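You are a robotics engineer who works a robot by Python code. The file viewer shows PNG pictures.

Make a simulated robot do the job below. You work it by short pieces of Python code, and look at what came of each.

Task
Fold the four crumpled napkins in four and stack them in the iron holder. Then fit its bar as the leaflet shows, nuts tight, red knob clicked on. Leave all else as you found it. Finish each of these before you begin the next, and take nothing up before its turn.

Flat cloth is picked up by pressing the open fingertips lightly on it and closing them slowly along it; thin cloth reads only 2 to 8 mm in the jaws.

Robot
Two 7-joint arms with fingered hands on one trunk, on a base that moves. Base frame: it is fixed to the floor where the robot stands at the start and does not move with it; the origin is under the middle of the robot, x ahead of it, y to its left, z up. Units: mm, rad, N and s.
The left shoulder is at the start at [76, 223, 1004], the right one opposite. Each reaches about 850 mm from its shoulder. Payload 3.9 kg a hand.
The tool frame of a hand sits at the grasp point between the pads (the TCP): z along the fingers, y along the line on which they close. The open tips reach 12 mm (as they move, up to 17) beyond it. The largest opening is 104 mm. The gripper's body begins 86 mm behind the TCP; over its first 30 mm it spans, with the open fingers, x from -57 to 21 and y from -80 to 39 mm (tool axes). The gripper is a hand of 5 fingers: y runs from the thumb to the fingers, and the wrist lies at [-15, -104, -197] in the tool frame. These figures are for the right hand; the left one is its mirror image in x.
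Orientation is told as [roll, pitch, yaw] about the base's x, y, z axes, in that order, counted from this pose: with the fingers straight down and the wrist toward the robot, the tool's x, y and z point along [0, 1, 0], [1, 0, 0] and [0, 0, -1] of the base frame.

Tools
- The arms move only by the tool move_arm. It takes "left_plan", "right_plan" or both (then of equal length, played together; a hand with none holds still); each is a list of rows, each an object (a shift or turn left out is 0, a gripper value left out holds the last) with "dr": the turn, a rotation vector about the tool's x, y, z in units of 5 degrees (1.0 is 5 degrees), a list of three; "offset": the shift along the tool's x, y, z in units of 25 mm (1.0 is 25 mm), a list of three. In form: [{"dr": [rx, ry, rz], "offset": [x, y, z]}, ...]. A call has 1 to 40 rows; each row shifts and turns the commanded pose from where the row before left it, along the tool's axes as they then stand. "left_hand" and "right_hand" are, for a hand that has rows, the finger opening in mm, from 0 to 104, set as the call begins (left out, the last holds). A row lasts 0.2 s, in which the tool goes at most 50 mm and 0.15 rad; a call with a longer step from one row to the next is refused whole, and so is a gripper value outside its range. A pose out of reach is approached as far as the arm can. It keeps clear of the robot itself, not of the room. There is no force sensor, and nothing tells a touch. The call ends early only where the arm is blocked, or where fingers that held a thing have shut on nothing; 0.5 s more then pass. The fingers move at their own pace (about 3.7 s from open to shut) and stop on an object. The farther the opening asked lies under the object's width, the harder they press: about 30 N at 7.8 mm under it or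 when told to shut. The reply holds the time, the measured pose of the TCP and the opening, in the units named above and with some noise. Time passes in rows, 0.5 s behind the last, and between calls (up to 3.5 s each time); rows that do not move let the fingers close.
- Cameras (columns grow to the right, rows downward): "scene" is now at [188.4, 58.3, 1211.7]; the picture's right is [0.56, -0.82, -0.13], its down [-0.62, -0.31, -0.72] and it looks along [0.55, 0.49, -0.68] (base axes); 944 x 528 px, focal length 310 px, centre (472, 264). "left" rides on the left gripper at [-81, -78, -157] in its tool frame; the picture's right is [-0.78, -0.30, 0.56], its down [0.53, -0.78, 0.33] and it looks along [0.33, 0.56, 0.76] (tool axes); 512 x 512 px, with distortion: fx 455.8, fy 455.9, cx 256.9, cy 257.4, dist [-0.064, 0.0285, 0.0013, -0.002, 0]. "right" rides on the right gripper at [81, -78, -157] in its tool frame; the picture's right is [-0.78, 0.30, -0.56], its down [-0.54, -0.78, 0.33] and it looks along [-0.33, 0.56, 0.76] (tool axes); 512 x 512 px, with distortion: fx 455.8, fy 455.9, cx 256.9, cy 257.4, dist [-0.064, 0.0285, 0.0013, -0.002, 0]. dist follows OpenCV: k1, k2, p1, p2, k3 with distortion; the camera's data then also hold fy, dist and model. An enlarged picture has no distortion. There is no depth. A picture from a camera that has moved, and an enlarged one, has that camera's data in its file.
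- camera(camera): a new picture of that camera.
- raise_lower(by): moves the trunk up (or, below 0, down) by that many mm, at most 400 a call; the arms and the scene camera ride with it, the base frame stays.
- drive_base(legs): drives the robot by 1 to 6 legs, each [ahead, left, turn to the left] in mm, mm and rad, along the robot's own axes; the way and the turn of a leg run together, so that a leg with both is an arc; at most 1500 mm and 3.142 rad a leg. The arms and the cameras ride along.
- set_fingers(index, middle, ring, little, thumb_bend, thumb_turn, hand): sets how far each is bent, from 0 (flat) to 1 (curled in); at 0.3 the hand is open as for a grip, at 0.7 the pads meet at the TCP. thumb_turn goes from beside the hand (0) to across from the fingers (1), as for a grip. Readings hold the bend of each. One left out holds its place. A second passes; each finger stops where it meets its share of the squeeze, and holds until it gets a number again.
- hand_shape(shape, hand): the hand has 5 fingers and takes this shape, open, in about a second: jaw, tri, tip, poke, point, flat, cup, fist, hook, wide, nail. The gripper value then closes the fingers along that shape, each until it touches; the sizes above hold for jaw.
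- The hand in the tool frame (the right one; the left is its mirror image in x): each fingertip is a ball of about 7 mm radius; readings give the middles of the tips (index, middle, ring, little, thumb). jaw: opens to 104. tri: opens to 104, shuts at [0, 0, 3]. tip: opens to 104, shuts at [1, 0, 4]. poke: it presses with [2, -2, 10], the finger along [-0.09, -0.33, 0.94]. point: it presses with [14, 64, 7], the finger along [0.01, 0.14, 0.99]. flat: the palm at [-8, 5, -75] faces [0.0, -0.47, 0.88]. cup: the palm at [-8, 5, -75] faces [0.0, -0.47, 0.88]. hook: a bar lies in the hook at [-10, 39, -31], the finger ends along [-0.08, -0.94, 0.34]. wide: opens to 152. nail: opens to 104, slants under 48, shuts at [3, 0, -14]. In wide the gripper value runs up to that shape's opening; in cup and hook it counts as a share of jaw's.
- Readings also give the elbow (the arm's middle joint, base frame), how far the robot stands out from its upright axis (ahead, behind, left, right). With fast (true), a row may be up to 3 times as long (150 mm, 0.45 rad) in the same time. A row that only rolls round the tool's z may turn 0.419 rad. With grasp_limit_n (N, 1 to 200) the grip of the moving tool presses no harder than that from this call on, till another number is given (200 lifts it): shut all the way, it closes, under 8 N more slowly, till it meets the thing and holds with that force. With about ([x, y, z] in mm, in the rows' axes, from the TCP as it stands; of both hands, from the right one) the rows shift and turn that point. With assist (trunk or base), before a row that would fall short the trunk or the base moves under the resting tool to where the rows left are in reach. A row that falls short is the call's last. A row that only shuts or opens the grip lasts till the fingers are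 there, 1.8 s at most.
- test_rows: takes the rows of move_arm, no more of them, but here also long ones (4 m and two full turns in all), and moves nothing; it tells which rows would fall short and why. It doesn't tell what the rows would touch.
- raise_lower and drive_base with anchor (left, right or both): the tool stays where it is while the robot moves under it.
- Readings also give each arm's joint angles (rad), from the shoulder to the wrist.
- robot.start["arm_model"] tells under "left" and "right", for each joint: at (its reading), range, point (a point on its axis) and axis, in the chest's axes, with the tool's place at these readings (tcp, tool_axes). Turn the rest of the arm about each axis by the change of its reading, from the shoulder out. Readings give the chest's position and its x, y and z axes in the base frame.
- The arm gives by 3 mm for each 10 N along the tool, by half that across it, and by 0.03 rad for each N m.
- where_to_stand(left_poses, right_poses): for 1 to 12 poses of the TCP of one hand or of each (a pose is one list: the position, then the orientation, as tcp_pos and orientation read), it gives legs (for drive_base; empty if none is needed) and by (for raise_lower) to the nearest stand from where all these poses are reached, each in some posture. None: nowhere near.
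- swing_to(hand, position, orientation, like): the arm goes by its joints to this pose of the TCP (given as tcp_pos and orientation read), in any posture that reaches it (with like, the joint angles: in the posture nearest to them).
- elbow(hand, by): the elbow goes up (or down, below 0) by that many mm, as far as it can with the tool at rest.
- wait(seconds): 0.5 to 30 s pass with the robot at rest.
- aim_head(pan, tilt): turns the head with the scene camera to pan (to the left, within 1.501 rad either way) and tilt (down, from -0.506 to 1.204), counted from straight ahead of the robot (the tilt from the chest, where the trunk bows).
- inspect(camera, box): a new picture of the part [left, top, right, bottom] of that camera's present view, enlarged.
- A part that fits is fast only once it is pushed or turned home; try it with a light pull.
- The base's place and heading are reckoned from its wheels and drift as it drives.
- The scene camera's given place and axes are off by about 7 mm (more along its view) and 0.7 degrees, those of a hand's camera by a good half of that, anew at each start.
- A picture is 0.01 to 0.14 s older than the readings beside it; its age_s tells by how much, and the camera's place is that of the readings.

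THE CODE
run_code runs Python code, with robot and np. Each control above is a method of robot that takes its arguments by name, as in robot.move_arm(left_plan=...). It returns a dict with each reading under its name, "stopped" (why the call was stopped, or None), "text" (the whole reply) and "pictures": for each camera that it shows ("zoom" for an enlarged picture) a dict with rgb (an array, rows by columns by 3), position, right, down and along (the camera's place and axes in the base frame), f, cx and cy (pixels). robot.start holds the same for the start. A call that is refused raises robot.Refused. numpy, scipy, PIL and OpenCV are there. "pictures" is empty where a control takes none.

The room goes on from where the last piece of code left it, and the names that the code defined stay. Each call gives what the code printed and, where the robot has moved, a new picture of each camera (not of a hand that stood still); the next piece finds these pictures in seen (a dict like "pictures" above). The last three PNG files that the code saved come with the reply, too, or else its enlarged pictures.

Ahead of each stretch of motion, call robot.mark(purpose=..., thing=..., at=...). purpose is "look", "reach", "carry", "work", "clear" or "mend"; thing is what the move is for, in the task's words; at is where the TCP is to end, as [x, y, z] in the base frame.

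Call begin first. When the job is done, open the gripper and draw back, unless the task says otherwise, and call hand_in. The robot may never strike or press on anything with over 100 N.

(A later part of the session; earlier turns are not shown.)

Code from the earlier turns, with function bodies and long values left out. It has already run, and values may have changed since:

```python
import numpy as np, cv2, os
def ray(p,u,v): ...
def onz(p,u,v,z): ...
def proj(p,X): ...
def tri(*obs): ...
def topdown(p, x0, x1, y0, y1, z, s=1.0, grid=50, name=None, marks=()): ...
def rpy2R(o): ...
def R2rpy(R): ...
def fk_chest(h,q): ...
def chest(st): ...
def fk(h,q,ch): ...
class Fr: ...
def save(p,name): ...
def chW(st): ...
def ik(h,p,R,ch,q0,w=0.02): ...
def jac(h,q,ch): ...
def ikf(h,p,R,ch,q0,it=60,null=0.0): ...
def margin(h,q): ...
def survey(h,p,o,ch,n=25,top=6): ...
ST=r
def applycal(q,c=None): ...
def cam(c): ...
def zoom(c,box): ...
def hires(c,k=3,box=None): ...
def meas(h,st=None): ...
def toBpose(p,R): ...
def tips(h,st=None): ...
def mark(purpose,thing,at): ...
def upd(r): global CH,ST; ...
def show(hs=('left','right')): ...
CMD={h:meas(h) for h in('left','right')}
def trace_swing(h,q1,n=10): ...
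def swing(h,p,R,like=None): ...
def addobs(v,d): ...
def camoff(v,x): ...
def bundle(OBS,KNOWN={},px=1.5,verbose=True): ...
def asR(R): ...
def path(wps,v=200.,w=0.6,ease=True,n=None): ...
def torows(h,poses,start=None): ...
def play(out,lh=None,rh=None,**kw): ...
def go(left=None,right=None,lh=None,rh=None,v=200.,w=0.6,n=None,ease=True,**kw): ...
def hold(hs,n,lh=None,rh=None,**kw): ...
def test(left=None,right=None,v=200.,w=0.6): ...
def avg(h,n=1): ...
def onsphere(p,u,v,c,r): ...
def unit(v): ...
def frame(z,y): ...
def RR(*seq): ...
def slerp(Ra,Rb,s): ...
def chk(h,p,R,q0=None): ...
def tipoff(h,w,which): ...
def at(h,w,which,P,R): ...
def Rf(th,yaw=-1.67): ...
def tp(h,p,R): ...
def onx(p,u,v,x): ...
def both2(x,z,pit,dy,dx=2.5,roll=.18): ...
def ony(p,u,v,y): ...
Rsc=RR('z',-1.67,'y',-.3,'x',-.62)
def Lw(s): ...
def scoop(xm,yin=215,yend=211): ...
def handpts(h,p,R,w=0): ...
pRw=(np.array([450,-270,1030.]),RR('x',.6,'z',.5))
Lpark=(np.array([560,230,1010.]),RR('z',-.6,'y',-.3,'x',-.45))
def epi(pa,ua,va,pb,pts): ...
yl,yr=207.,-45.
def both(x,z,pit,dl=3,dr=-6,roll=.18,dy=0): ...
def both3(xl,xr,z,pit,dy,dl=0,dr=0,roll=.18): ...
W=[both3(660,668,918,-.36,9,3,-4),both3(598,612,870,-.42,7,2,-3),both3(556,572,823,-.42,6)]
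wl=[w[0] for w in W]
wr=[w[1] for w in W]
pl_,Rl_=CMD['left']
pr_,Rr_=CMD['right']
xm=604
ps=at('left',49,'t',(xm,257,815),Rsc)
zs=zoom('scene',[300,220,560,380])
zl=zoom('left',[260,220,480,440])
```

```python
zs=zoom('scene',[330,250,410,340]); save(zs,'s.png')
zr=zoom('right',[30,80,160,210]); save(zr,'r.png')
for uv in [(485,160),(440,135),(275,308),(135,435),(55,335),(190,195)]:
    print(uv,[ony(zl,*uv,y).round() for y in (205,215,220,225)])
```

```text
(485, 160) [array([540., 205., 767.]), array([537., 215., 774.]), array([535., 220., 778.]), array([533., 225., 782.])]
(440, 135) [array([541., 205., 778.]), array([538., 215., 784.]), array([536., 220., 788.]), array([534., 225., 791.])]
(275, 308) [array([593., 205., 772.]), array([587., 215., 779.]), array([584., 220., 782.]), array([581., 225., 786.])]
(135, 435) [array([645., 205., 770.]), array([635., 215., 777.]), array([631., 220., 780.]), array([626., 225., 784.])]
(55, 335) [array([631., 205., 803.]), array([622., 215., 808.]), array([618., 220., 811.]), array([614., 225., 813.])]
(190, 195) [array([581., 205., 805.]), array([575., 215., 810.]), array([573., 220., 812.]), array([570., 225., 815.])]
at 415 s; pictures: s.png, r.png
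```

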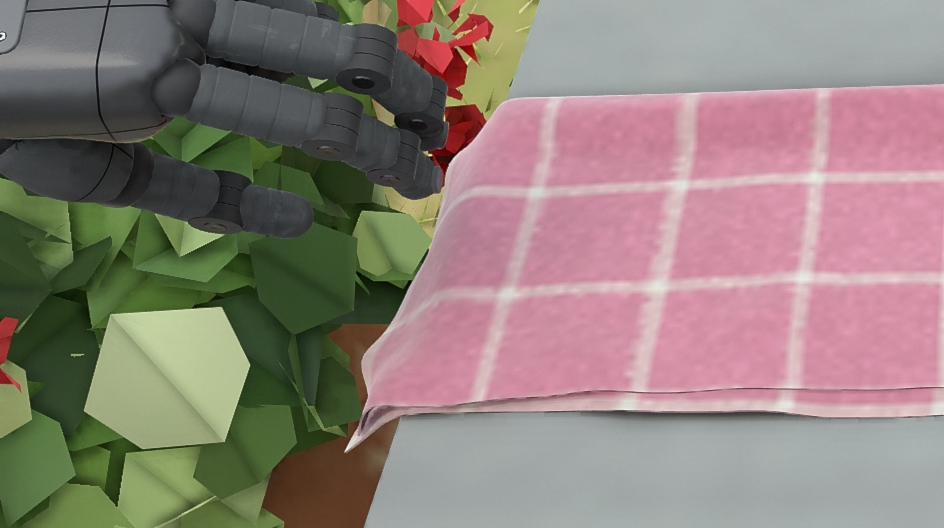

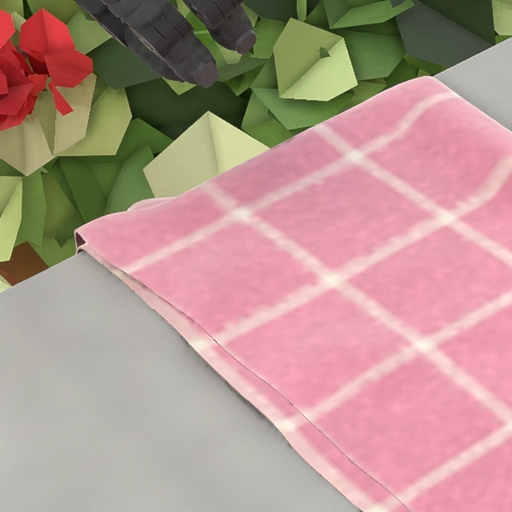

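```python
xm=606
mark('reach','pink napkin',at('left',0,'t',(xm,211,813),Rsc)[0])
go(left=[at('left',49,'f',(xm,189,820),Rsc),at('left',49,'f',(xm,185,806),Rsc)],v=60)
print(tips('left')[[0,1,4]].round(1))
go(left=[at('left',49,'f',(xm,172,806),Rsc)],n=3)
print(tips('left')[[0,1,4]].round(1))
go(left=[at('left',49,'f',(xm,171,813.5),Rsc)],n=1)
zl=zoom('left',[180,220,436,476]); save(zl,'l.png')
zs=zoom('scene',[300,220,560,380]); save(zs,'s.png')
```

```text
[[600.  184.4 807.9]
 [615.7 187.1 811.8]
 [612.5 241.2 773.3]]
[[599.3 172.7 806.9]
 [616.  174.1 812.4]
 [612.8 228.1 773.9]]
at 418 s; pictures: scene, left, l.png, s.png
```

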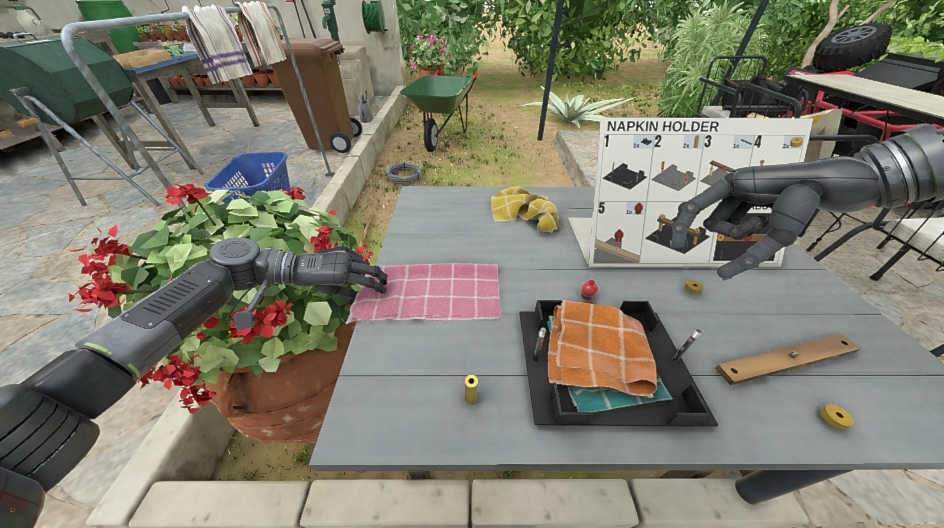

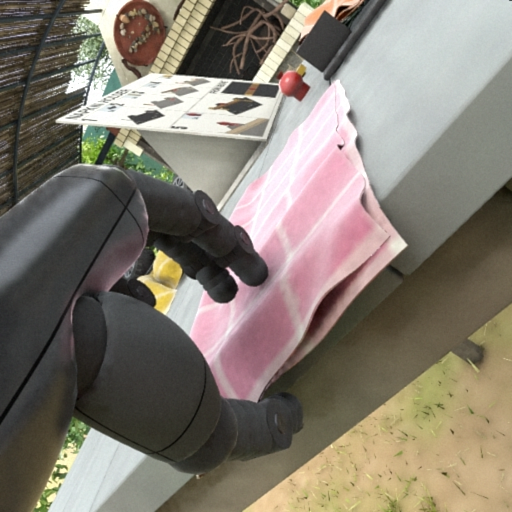

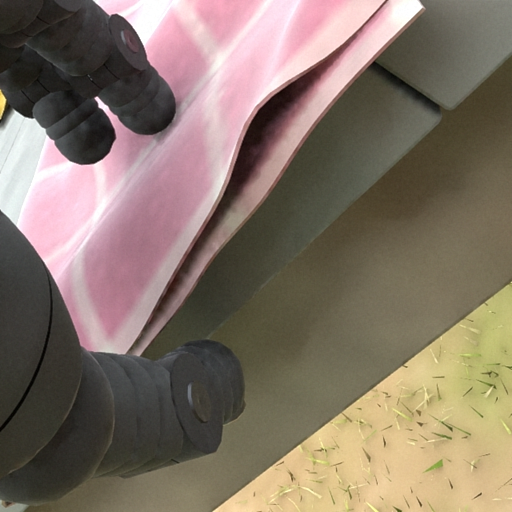

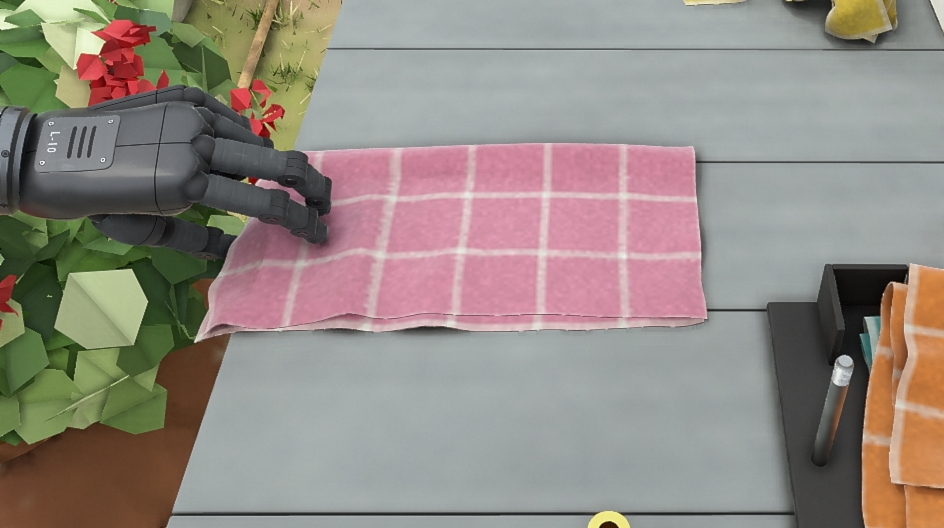

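```python
for uv in [(420,8),(290,160),(215,255),(140,355)]:
    print(uv,[ony(zl,*uv,y).round() for y in (215,220,225)])
def scoop2(xm,yin=214,yend=211):
    go(left=[at('left',49,'t',(xm,yin,777.5),Rsc)],n=2)
    z0=zoom('left',[180,220,436,476]); save(z0,'l0.png')
    N=9; rows=[]
    for i in range(1,N+1):
        w=max(0,49-5.6*(i+.3)); s=min(1,i/5.)
        rows.append(at('left',w,'t',(xm,yin+2*s+(yend-yin-2)*max(0,(i-5)/4),777.5+31*s+4.5*max(0,(i-5)/4)),Rsc))
    play({'left':rows},lh=0,grasp_limit_n=12)
    if ST['left_width']>7: hold(['left'],1)
    print(ST['left_width'],tips('left')[[0,1,4]].round(1))
scoop2(607)
zl=zoom('left',[180,220,436,476]); save(zl,'l.png')
zs=zoom('scene',[300,240,420,345]); save(zs,'s.png')
```

```text
(420, 8) [array([531., 215., 797.]), array([530., 220., 800.]), array([528., 225., 802.])]
(290, 160) [array([567., 215., 795.]), array([564., 220., 797.]), array([561., 225., 799.])]
(215, 255) [array([593., 215., 792.]), array([589., 220., 794.]), array([585., 225., 797.])]
(140, 355) [array([626., 215., 788.]), array([621., 220., 791.]), array([616., 225., 793.])]
0.0 [[596.6 202.  815.3]
 [614.6 200.7 819.2]
 [607.8 211.4 811.7]]
at 422 s; pictures: scene, left, l0.png, l.png, s.png
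```

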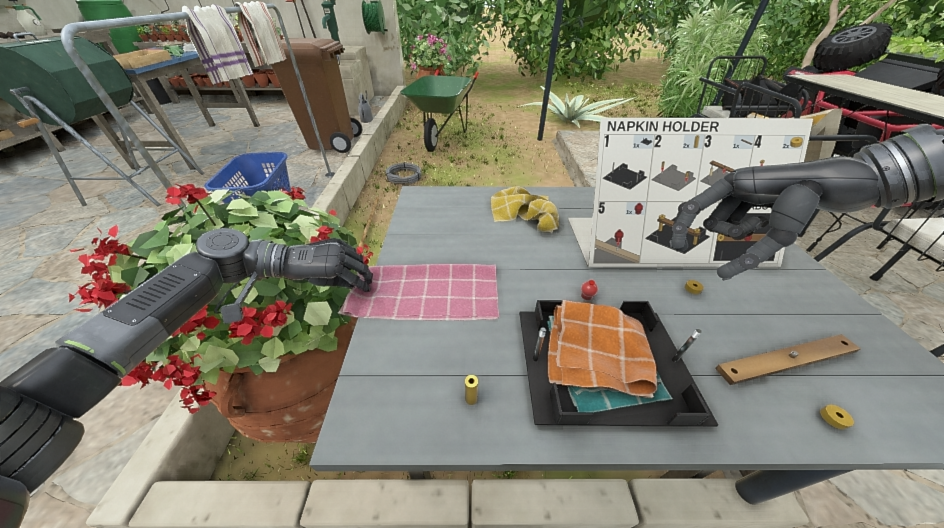

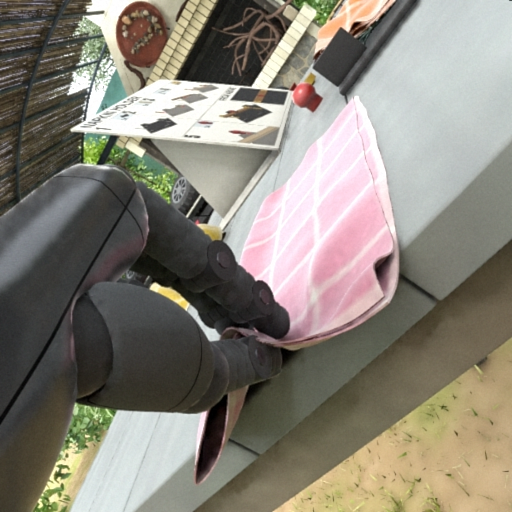

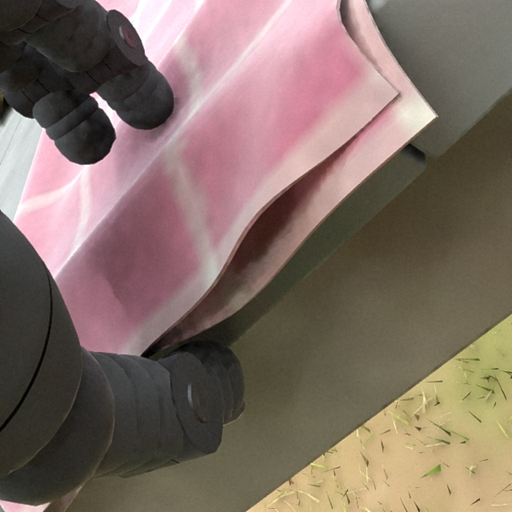

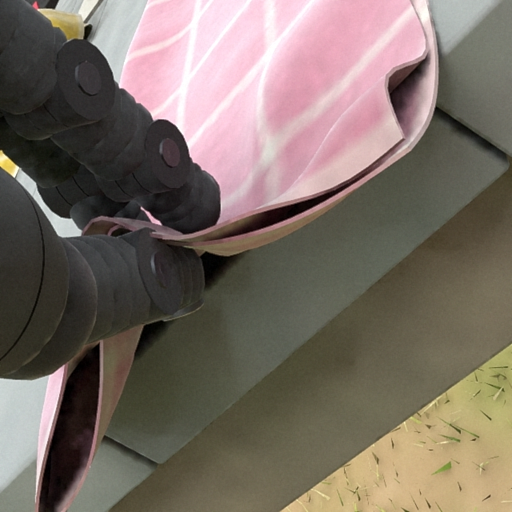

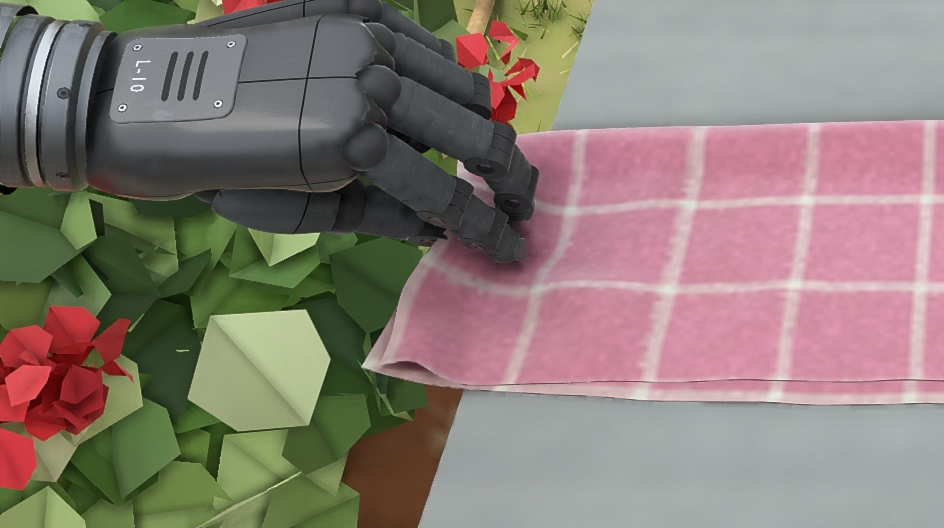

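```python
x=606
wl=[((x,231,826),Rsc),((x,203,882),Rf(-.3)),((x,128,902),Rf(.1)),((x,48,875),Rf(.48)),((x,-12,831),Rf(.75))]
test(left=wl,v=110)
mark('work','pink napkin',wl[-1][0])
go(left=wl,v=[70,120,120,120,100],w=.6)
show(['left'])
zs=zoom('scene',[340,220,580,370]); save(zs,'s.png')
topdown(zs,480,760,-130,280,805,2,50,'t.png');
```

```text
16 rows: every row is in reach
left fingertips at the last pose, as now bent (base frame): [[648.0, 809.0, 825.0], [664.0, 806.0, 826.0], [665.0, 767.0, 883.0], [674.0, 762.0, 891.0], [656.0, 815.0, 834.0]]
left p [607.3 -11.5 830.9] rpy [ 0.298  0.75  -1.667] err [ 1.3  0.5 -0.1] [0.    0.001 0.004] w 0.0 q [ 1.83 -0.04 -1.72  1.    1.48 -1.41 -0.79] elb [ 385.  190. 1069.]
at 426 s; pictures: scene, left, s.png, t.png
```

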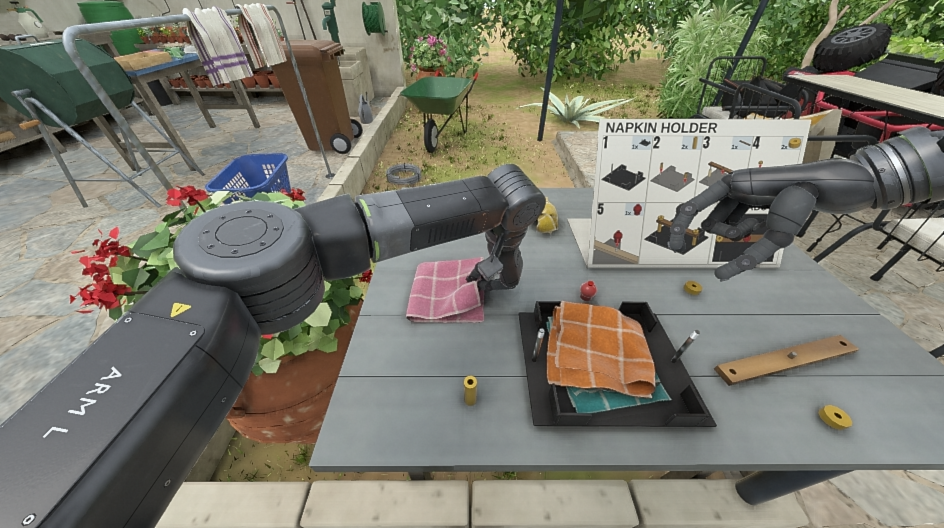

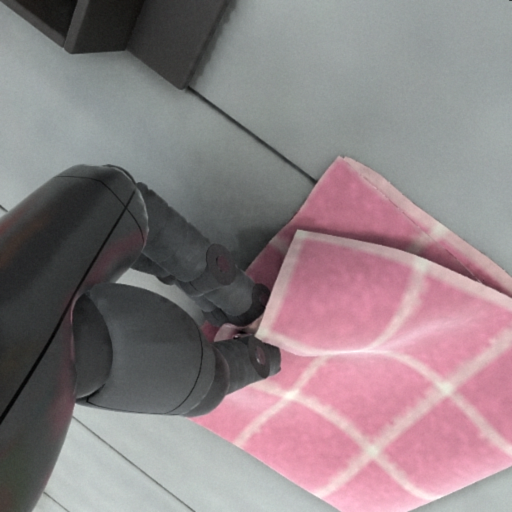

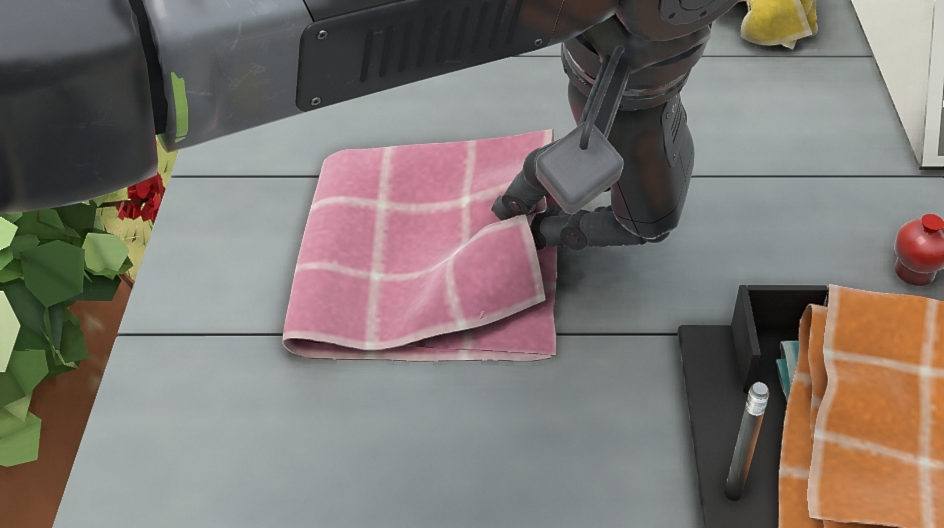

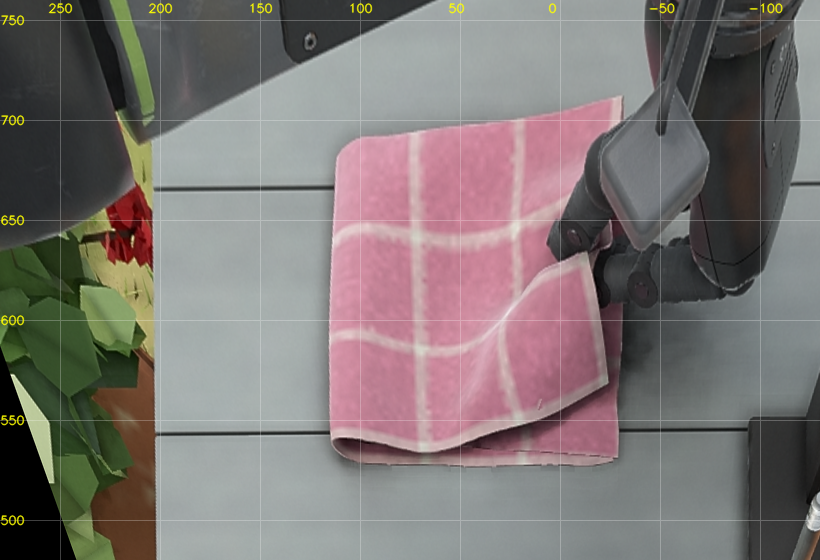

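```python
go(left=[((x-3,-17,831),Rf(.72))],n=1)
mark('clear','pink napkin',Lpark[0])
hold(['left'],1,lh=26)
wl=[((x-3,-38,838),Rf(.66)),((x-4,-46,880),Rf(.5)),((585,65,990),Rf(.1,-1.3)),Lpark]
go(left=wl,v=[70,120,220,220],w=.65)
show(['left'])
zs=zoom('scene',[360,235,540,355]); save(zs,'s.png')
topdown(zs,480,720,-130,180,808,2.5,50,'t.png');
```

```text
left p [ 560.8  231.4 1010.1] rpy [-0.239 -0.487 -0.47 ] err [0.8 1.4 0.1] [-0.002 -0.002  0.001] w 25.6 q [ 1.61  1.23 -1.14  1.89  1.66 -0.72  0.19] elb [ 185.  528. 1037.]
at 432 s; pictures: scene, left, s.png, t.png
```

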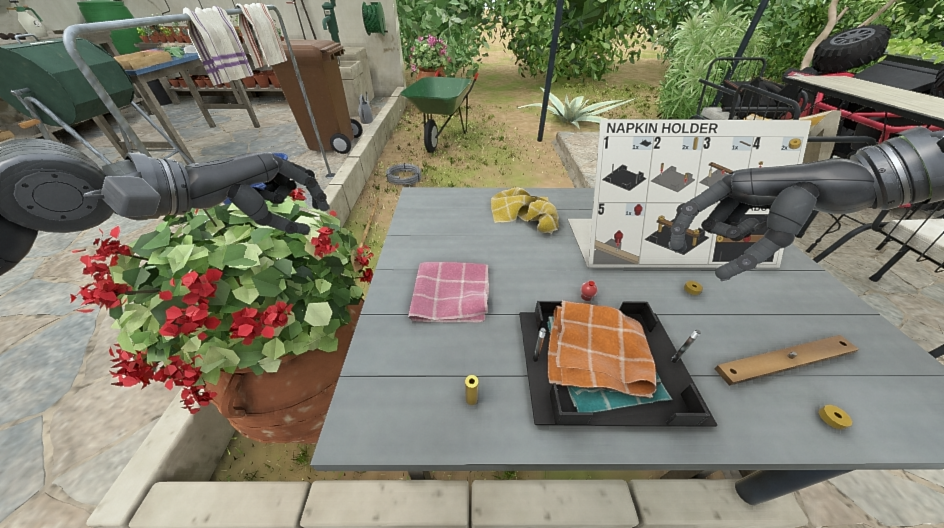

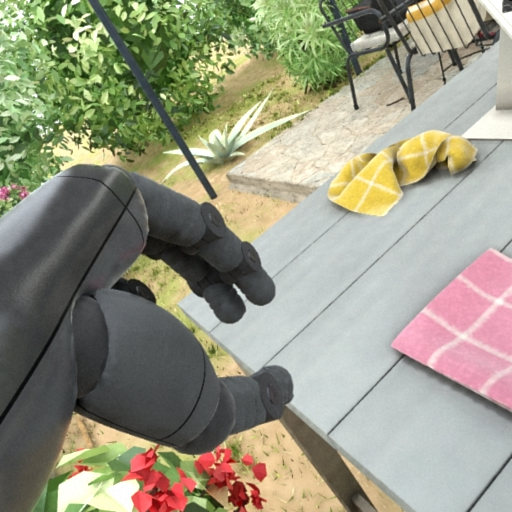

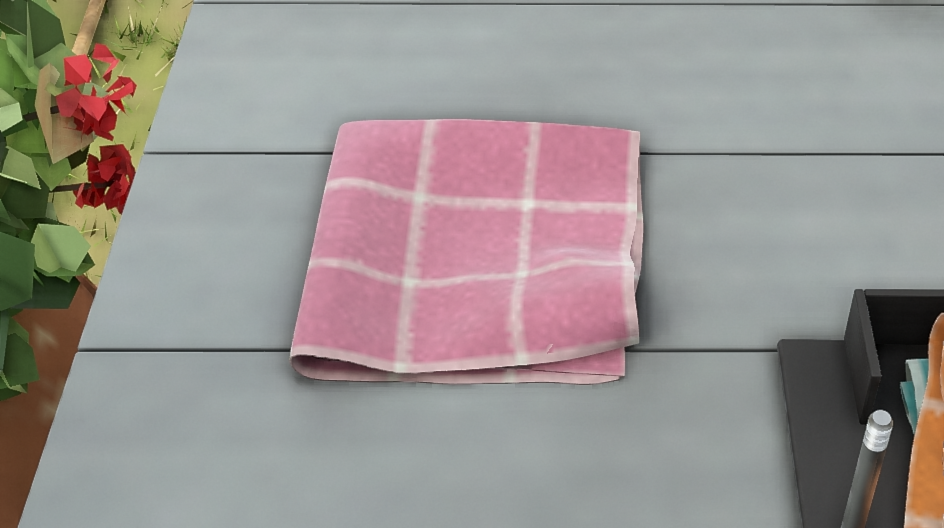

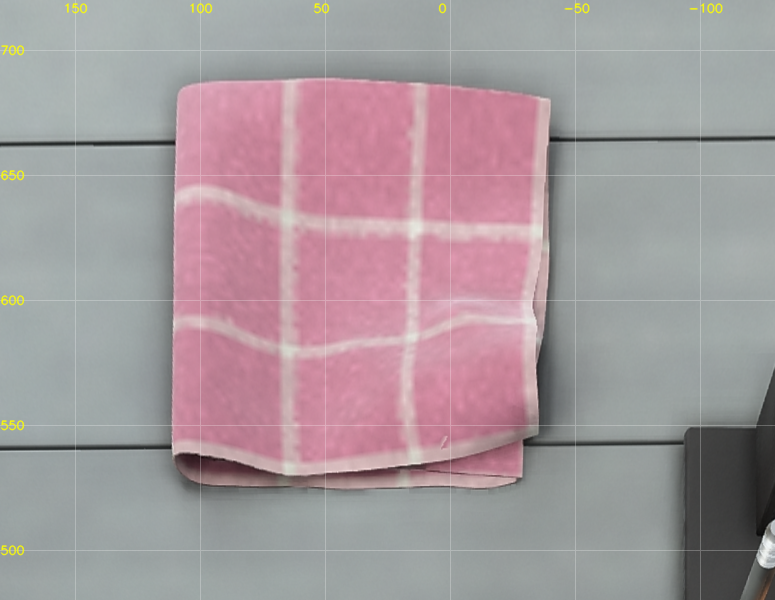

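```python
Rt=RR('z',1.54,'y',-.05)
gT=np.array([604,95.,811])
wr=[((555,-55,960),slerp(CMD['right'][1],Rt,.6)),(gT+[0,0,55],Rt),(gT+[0,0,12],Rt),(gT,Rt)]
test(right=wr)
mark('reach','pink napkin',gT)
go(right=wr,rh=32,v=[220,200,90,40])
print(tips('right')[[0,1,4]].round(1))
zr=zoom('right',[100,200,400,500]); save(zr,'r0.png')
go(right=[(gT+[0,-14,0],Rt)],rh=0,n=5,ease=False,grasp_limit_n=10)
hold(['right'],1)
print(ST['right_width'],tips('right')[[0,1,4]].round(1))
zr=zoom('right',[100,200,400,500]); save(zr,'r1.png')
mark('carry','pink napkin',(510,-222,860))
go(right=[(gT+[0,-28,65],Rt)],v=100)
print(ST['right_width'])
zs=zoom('scene',[385,225,525,335]); save(zs,'s.png')
```

```text
14 rows: every row is in reach
right fingertips at the last pose, as now bent (base frame): [[623.0, 937.0, 808.0], [639.0, 939.0, 808.0], [658.0, 908.0, 869.0], [669.0, 907.0, 876.0], [640.0, 884.0, 809.0]]
[[599.7 118.7 809.9]
 [615.4 118.9 810.5]
 [605.8  72.2 810.3]]
0.0 [[597.3  84.2 809. ]
 [615.7  87.3 810.5]
 [606.9  73.2 810.8]]
0.0
at 439 s; pictures: scene, right, r0.png, r1.png, s.png
```

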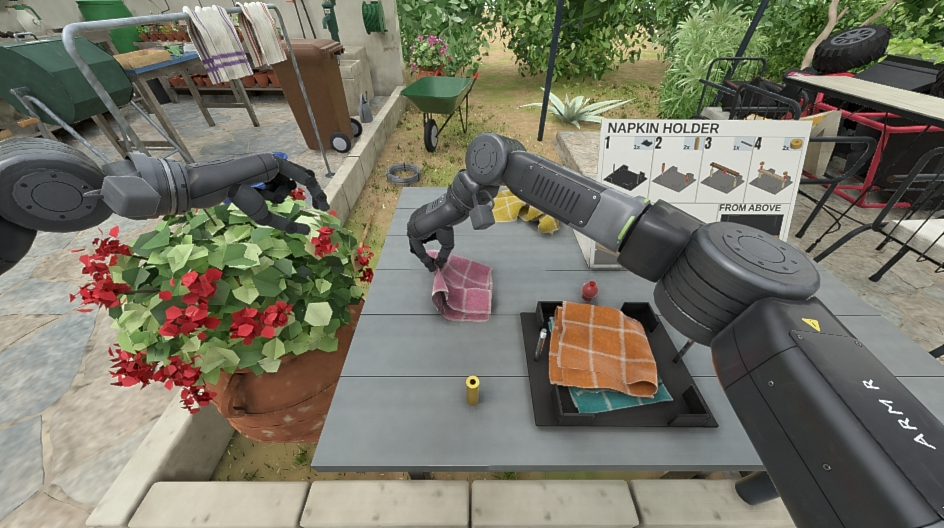

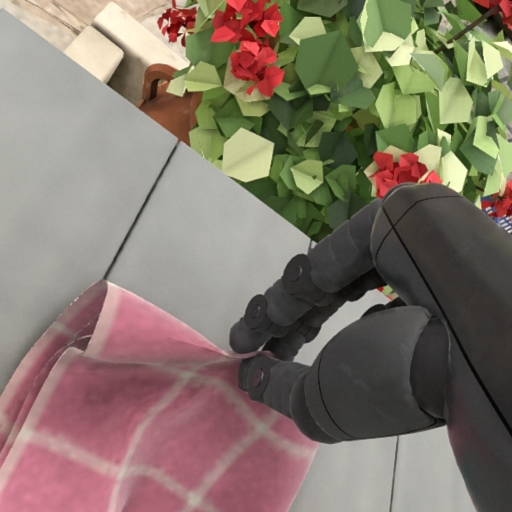

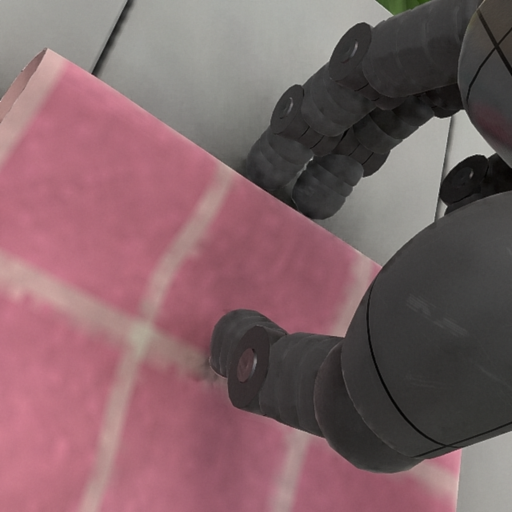

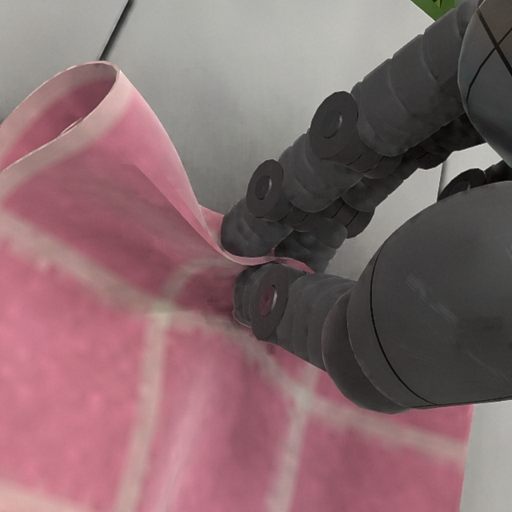

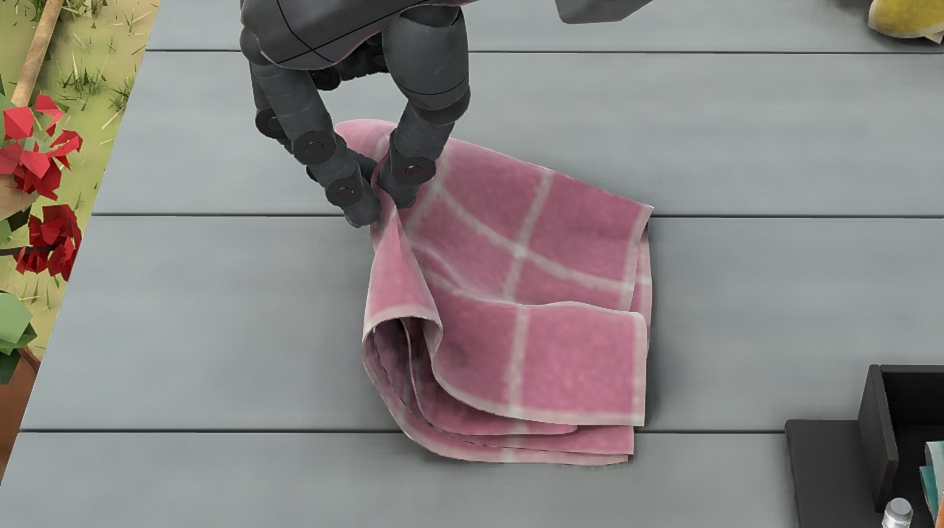

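```python
wr=[((585,20,1020),RR('z',1.3)),((490,-115,1068),RR('z',.55,'y',.2)),((384,-226,1020),RR('y',.34,'z',-.1))]
go(right=wr,v=[140,170,150])
show(['right'])
zs=zoom('scene',[520,280,780,470]); save(zs,'s.png')
zr=zoom('right',[30,220,322,512]); save(zr,'r.png')
```

```text
right p [ 385.5 -226.2 1021.1] rpy [-0.002  0.337 -0.103] err [ 1.5 -0.2  1.1] [-0.002 -0.003 -0.002] w 0.0 q [ 2.48  1.02 -1.73  2.09  1.85 -1.67  1.16] elb [ 201. -491. 1168.]
at 444 s; pictures: scene, right, s.png, r.png
```

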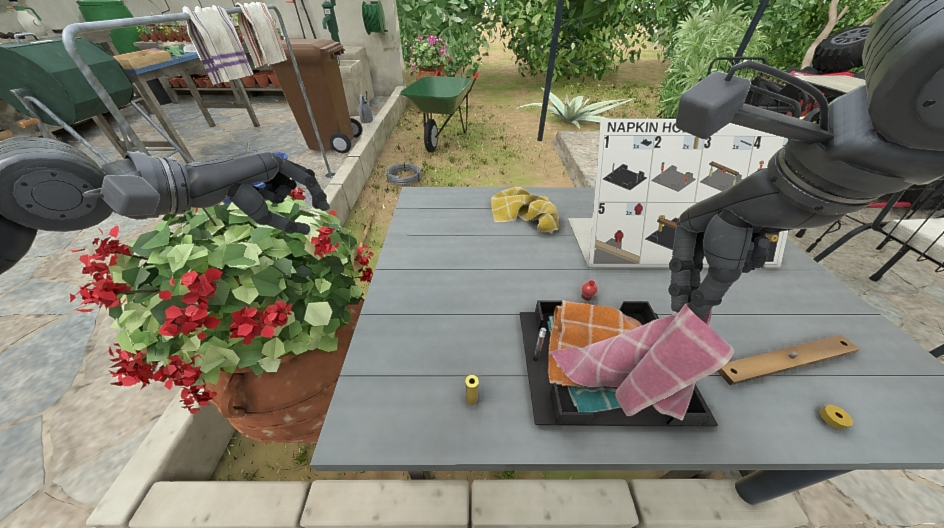

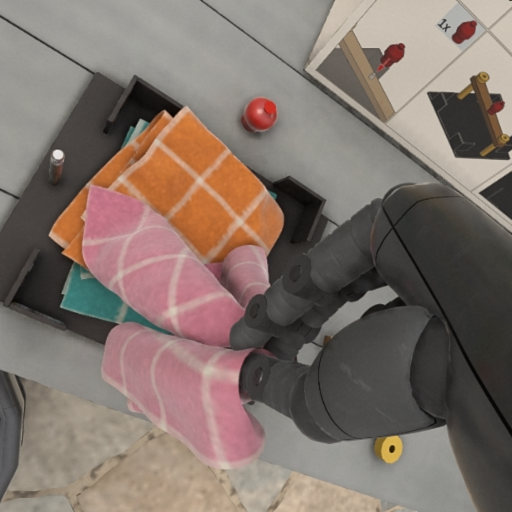

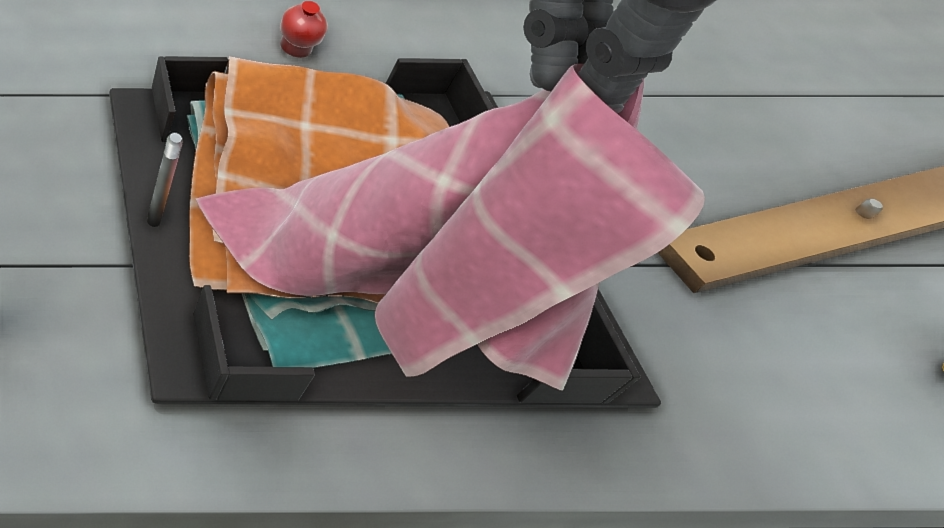

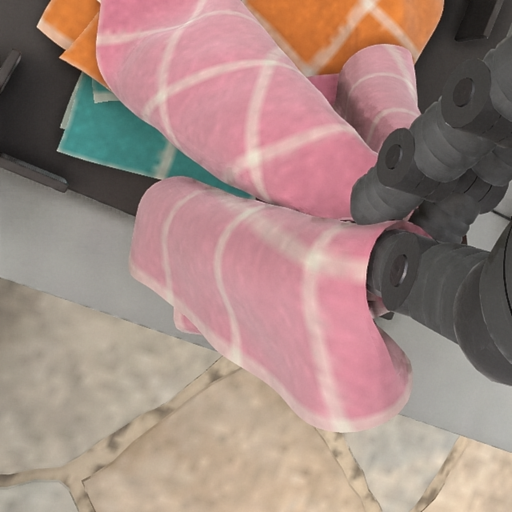

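```python
pr=cam('right'); pl=cam('left')
zs=zoom('scene',[540,290,740,430]); save(zs,'s.png')
zr=zoom('right',[60,160,330,480]); save(zr,'r.png')
print(tri((cam('scene'),550,352),(pr,88,185)), meas('right')[0])
```

```text
(array([ 458.86 , -133.226,  815.469]), [0.1, 0.1]) [ 385.523 -226.215 1021.1  ]
at 444 s; pictures: s.png, r.png
```

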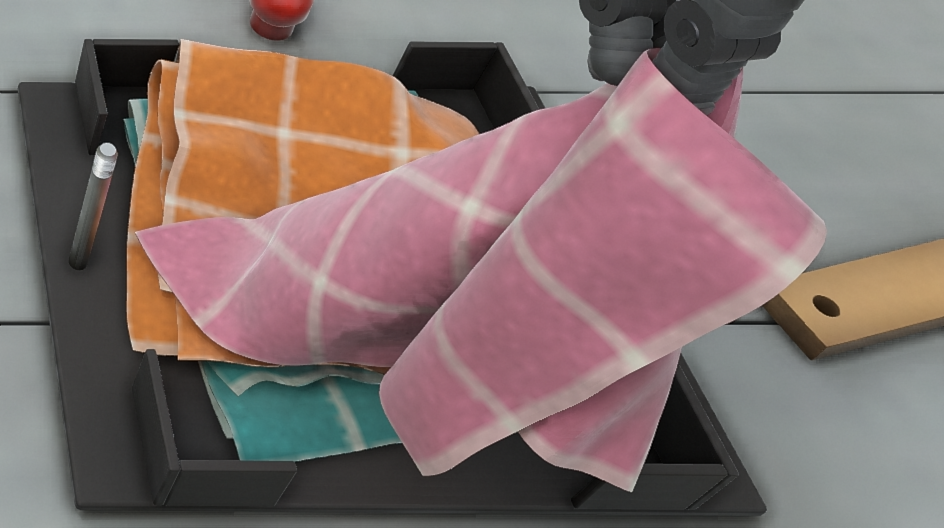

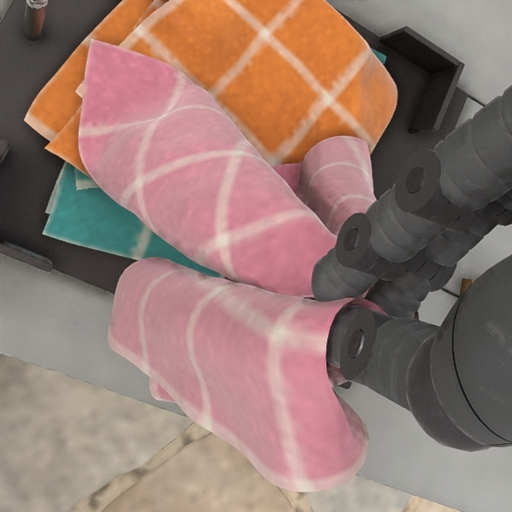

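```python
mark('mend','pink napkin',(540,-20,1370))
Rr=RR('x',.7,'y',-.3)
Rl=RR('x',-1.5,'z',.05)
wr=[((400,-215,1170),RR('y',.15,'x',.15)),((480,-110,1300),slerp(RR('y',.15,'x',.15),Rr,.6)),((540,-20,1370),Rr)]
wl=[((555,220,1030),slerp(CMD['left'][1],Rl,.25)),((545,195,1070),slerp(CMD['left'][1],Rl,.7)),((540,170,1090),Rl)]
q=None
for p,R in wr: q=chk('right',p,R,q)
q=None
for p,R in wl: q=chk('left',p,R,q)
test(left=wl,right=wr)
go(left=wl,right=wr,v=[110,170,170],lh=40)
upd(robot.wait(seconds=1.5))
show()
zs=zoom('scene',[390,0,620,170]); save(zs,'s.png')
```

```text
right [ 400 -215 1170] [ 2.49  0.92 -1.37  1.78  1.89 -1.82  1.01] e 0.0 0.000 m 0.19 elb [ 214. -474. 1191.] wr [ 326. -261. 1376.]
right [ 480 -110 1300] [ 2.43  0.61 -1.15  1.4   1.69 -1.61  1.06] e 0.0 0.000 m 0.40 elb [ 271. -397. 1226.] wr [ 360. -218. 1454.]
right [ 540  -20 1370] [ 2.36  0.35 -1.    1.15  1.44 -1.41  1.09] e 0.0 0.000 m 0.60 elb [ 310. -320. 1234.] wr [ 398. -158. 1474.]
left [ 555  220 1030] [ 1.44  1.2  -0.92  1.83  1.81 -0.75  0.32] e 0.0 0.000 m 0.68 elb [ 190.  522. 1016.] wr [ 435.  382. 1127.]
left [ 545  195 1070] [ 1.15  1.12 -0.59  1.84  1.9  -0.73  0.74] e 0.0 0.000 m 0.67 elb [196. 512. 974.] wr [ 435.  385. 1111.]
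left [ 540  170 1090] [ 0.98  1.01 -0.41  1.92  1.77 -0.66  1.16] e 0.0 0.000 m 0.59 elb [202. 496. 934.] wr [ 426.  362. 1089.]
13 rows: every row is in reach
left fingertips at the last pose, as now bent (base frame): [[579.0, 973.0, 1098.0], [579.0, 975.0, 1080.0], [538.0, 1027.0, 1069.0], [535.0, 1034.0, 1057.0], [538.0, 966.0, 1089.0]]
right fingertips at the last pose, as now bent (base frame): [[593.0, 795.0, 1373.0], [599.0, 783.0, 1363.0], [591.0, 723.0, 1402.0], [592.0, 711.0, 1397.0], [585.0, 786.0, 1365.0]]
left p [ 540.8  170.9 1089.4] rpy [-1.501  0.     0.05 ] err [ 0.8  0.9 -0.6] [-0.001 -0.     0.   ] w 37.4 q [ 1.49  1.24 -1.12  1.93  2.21 -0.35  0.9 ] elb [ 180.  528. 1022.]
right p [ 541.6  -19.2 1371.5] rpy [ 0.698 -0.3    0.   ] err [1.6 0.8 1.5] [-0.002 -0.    -0.001] w 0.0 q [ 2.6   0.43 -1.46  1.14  1.81 -1.16  1.07] elb [ 260. -340. 1276.]
at 450 s; pictures: scene, right, left, s.png
```

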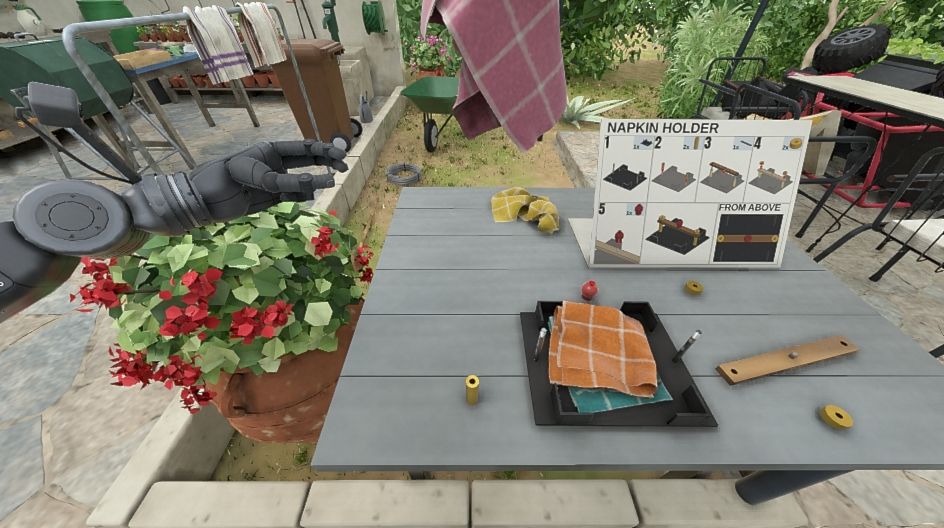

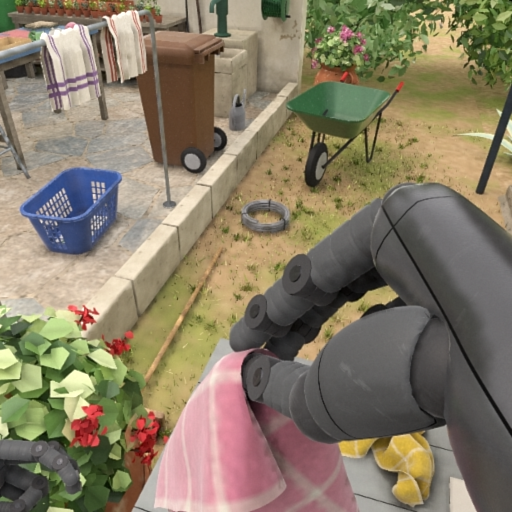

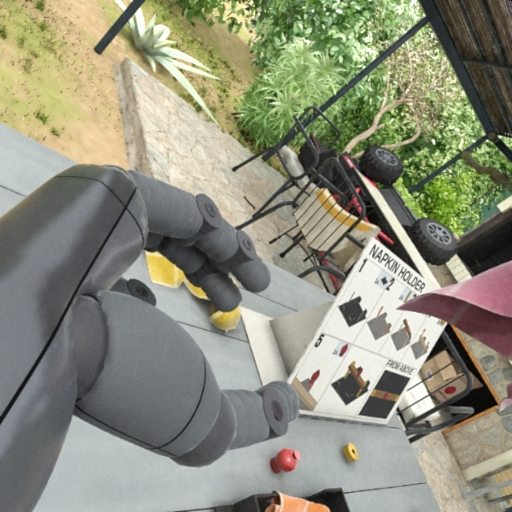

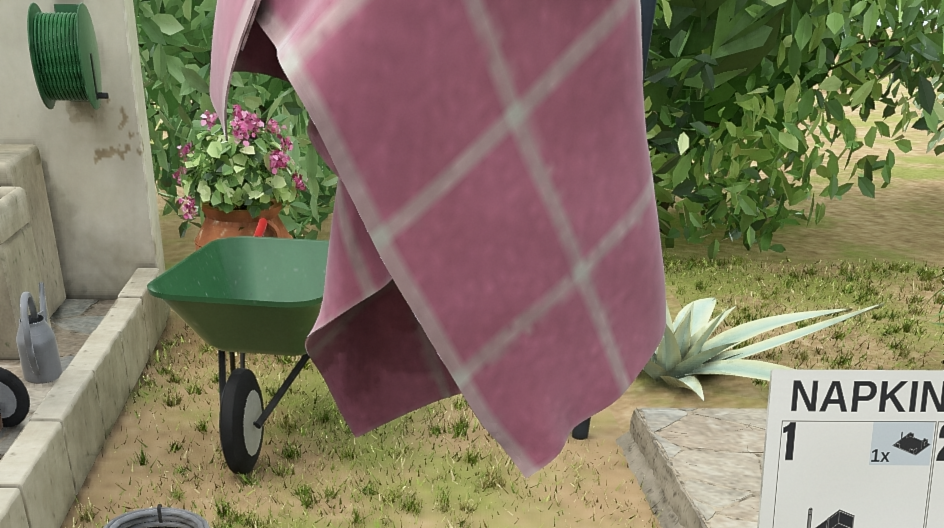

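```python
zs=zoom('scene',[420,50,600,160]); save(zs,'s.png')
zl=zoom('left',[340,250,512,422]); save(zl,'l.png')
pl=cam('left'); ps_=cam('scene')
print(tri((ps_,469,140),(pl,397,308)),tri((ps_,524,151),(pl,499,410)),tri((ps_,524,151),(pl,397,308)))
```

```text
(array([ 594.631,    1.085, 1108.316]), [0.9, 0.9]) (array([ 512.844,  -59.976, 1125.842]), [0.0, 0.0]) (array([ 628.885,  -79.395, 1085.234]), [5.4, 5.4])
at 452 s; pictures: s.png, l.png
```

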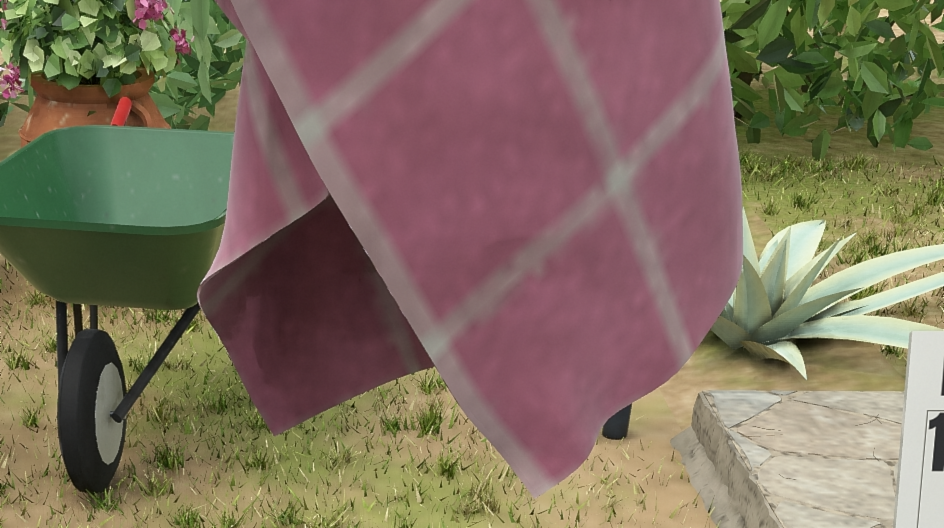

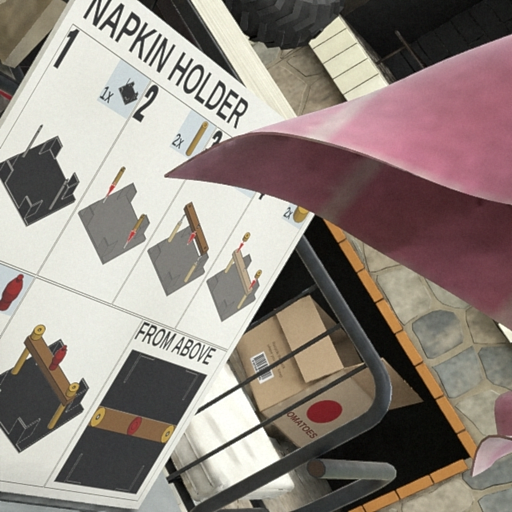

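```python
N=np.array([512.8,-60,1125.8])
for uv,d in [((438,350),47),((312,128),95),((618,180),67),((688,362),46)]: print(uv,[x.round(1) for x in onsphere(zs,*uv,N,d)])
pit=.5; f=unit(np.array([0.,-np.cos(pit),np.sin(pit)])); RC=frame(f,np.array([1.,0,0]))
gC=N+[-2,3,23]; pre=gC-58*f
wl=[((520,80,1085),slerp(CMD['left'][1],RC,.7)),(pre,RC)]
q=None
for p,R in wl: q=chk('left',p,R,q)
test(left=wl)
mark('reach','pink napkin',gC)
go(left=wl,v=170)
show(['left'])
zs=zoom('scene',[440,70,600,180]); save(zs,'s.png')
zl=zoom('left',[256,256,512,512]); save(zl,'l.png')
```

```text
(438, 350) [array([ 495.5,  -33.2, 1160.3]), array([ 550.8,  -38.3, 1143. ])]
(312, 128) [array([ 488.8,   -6.8, 1200.8]), array([ 563.5,   -7.5, 1186.6])]
(618, 180) [array([ 497.7,  -65.5, 1190.8]), array([ 549.4,  -75.5, 1179.7])]
(688, 362) [array([ 492.1,  -83.6, 1159.4]), array([ 535.7,  -94.7, 1145.6])]
left [ 520   80 1085] [ 1.33  1.05 -1.2   2.07  1.9   0.18  1.25] e 0.0 0.000 m 0.44 elb [227. 498. 980.] wr [ 413.  260. 1007.]
left [ 511.   -6. 1121.] [ 1.61  0.8  -1.52  2.08  2.25  0.56  1.02] e 0.0 0.000 m 0.43 elb [ 301.  444. 1014.] wr [ 406.  160. 1013.]
7 rows: every row is in reach
left fingertips at the last pose, as now bent (base frame): [[588.0, 801.0, 1130.0], [589.0, 792.0, 1115.0], [548.0, 829.0, 1072.0], [547.0, 829.0, 1058.0], [534.0, 787.0, 1122.0]]
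left p [ 511.7   -5.9 1120.8] rpy [-2.07   0.002  0.003] err [ 0.9  0.2 -0.2] [0.001 0.002 0.003] w 37.4 q [ 1.34  0.76 -1.19  2.09  2.45  0.42  0.68] elb [294. 434. 953.]
at 455 s; pictures: scene, left, s.png, l.png
```

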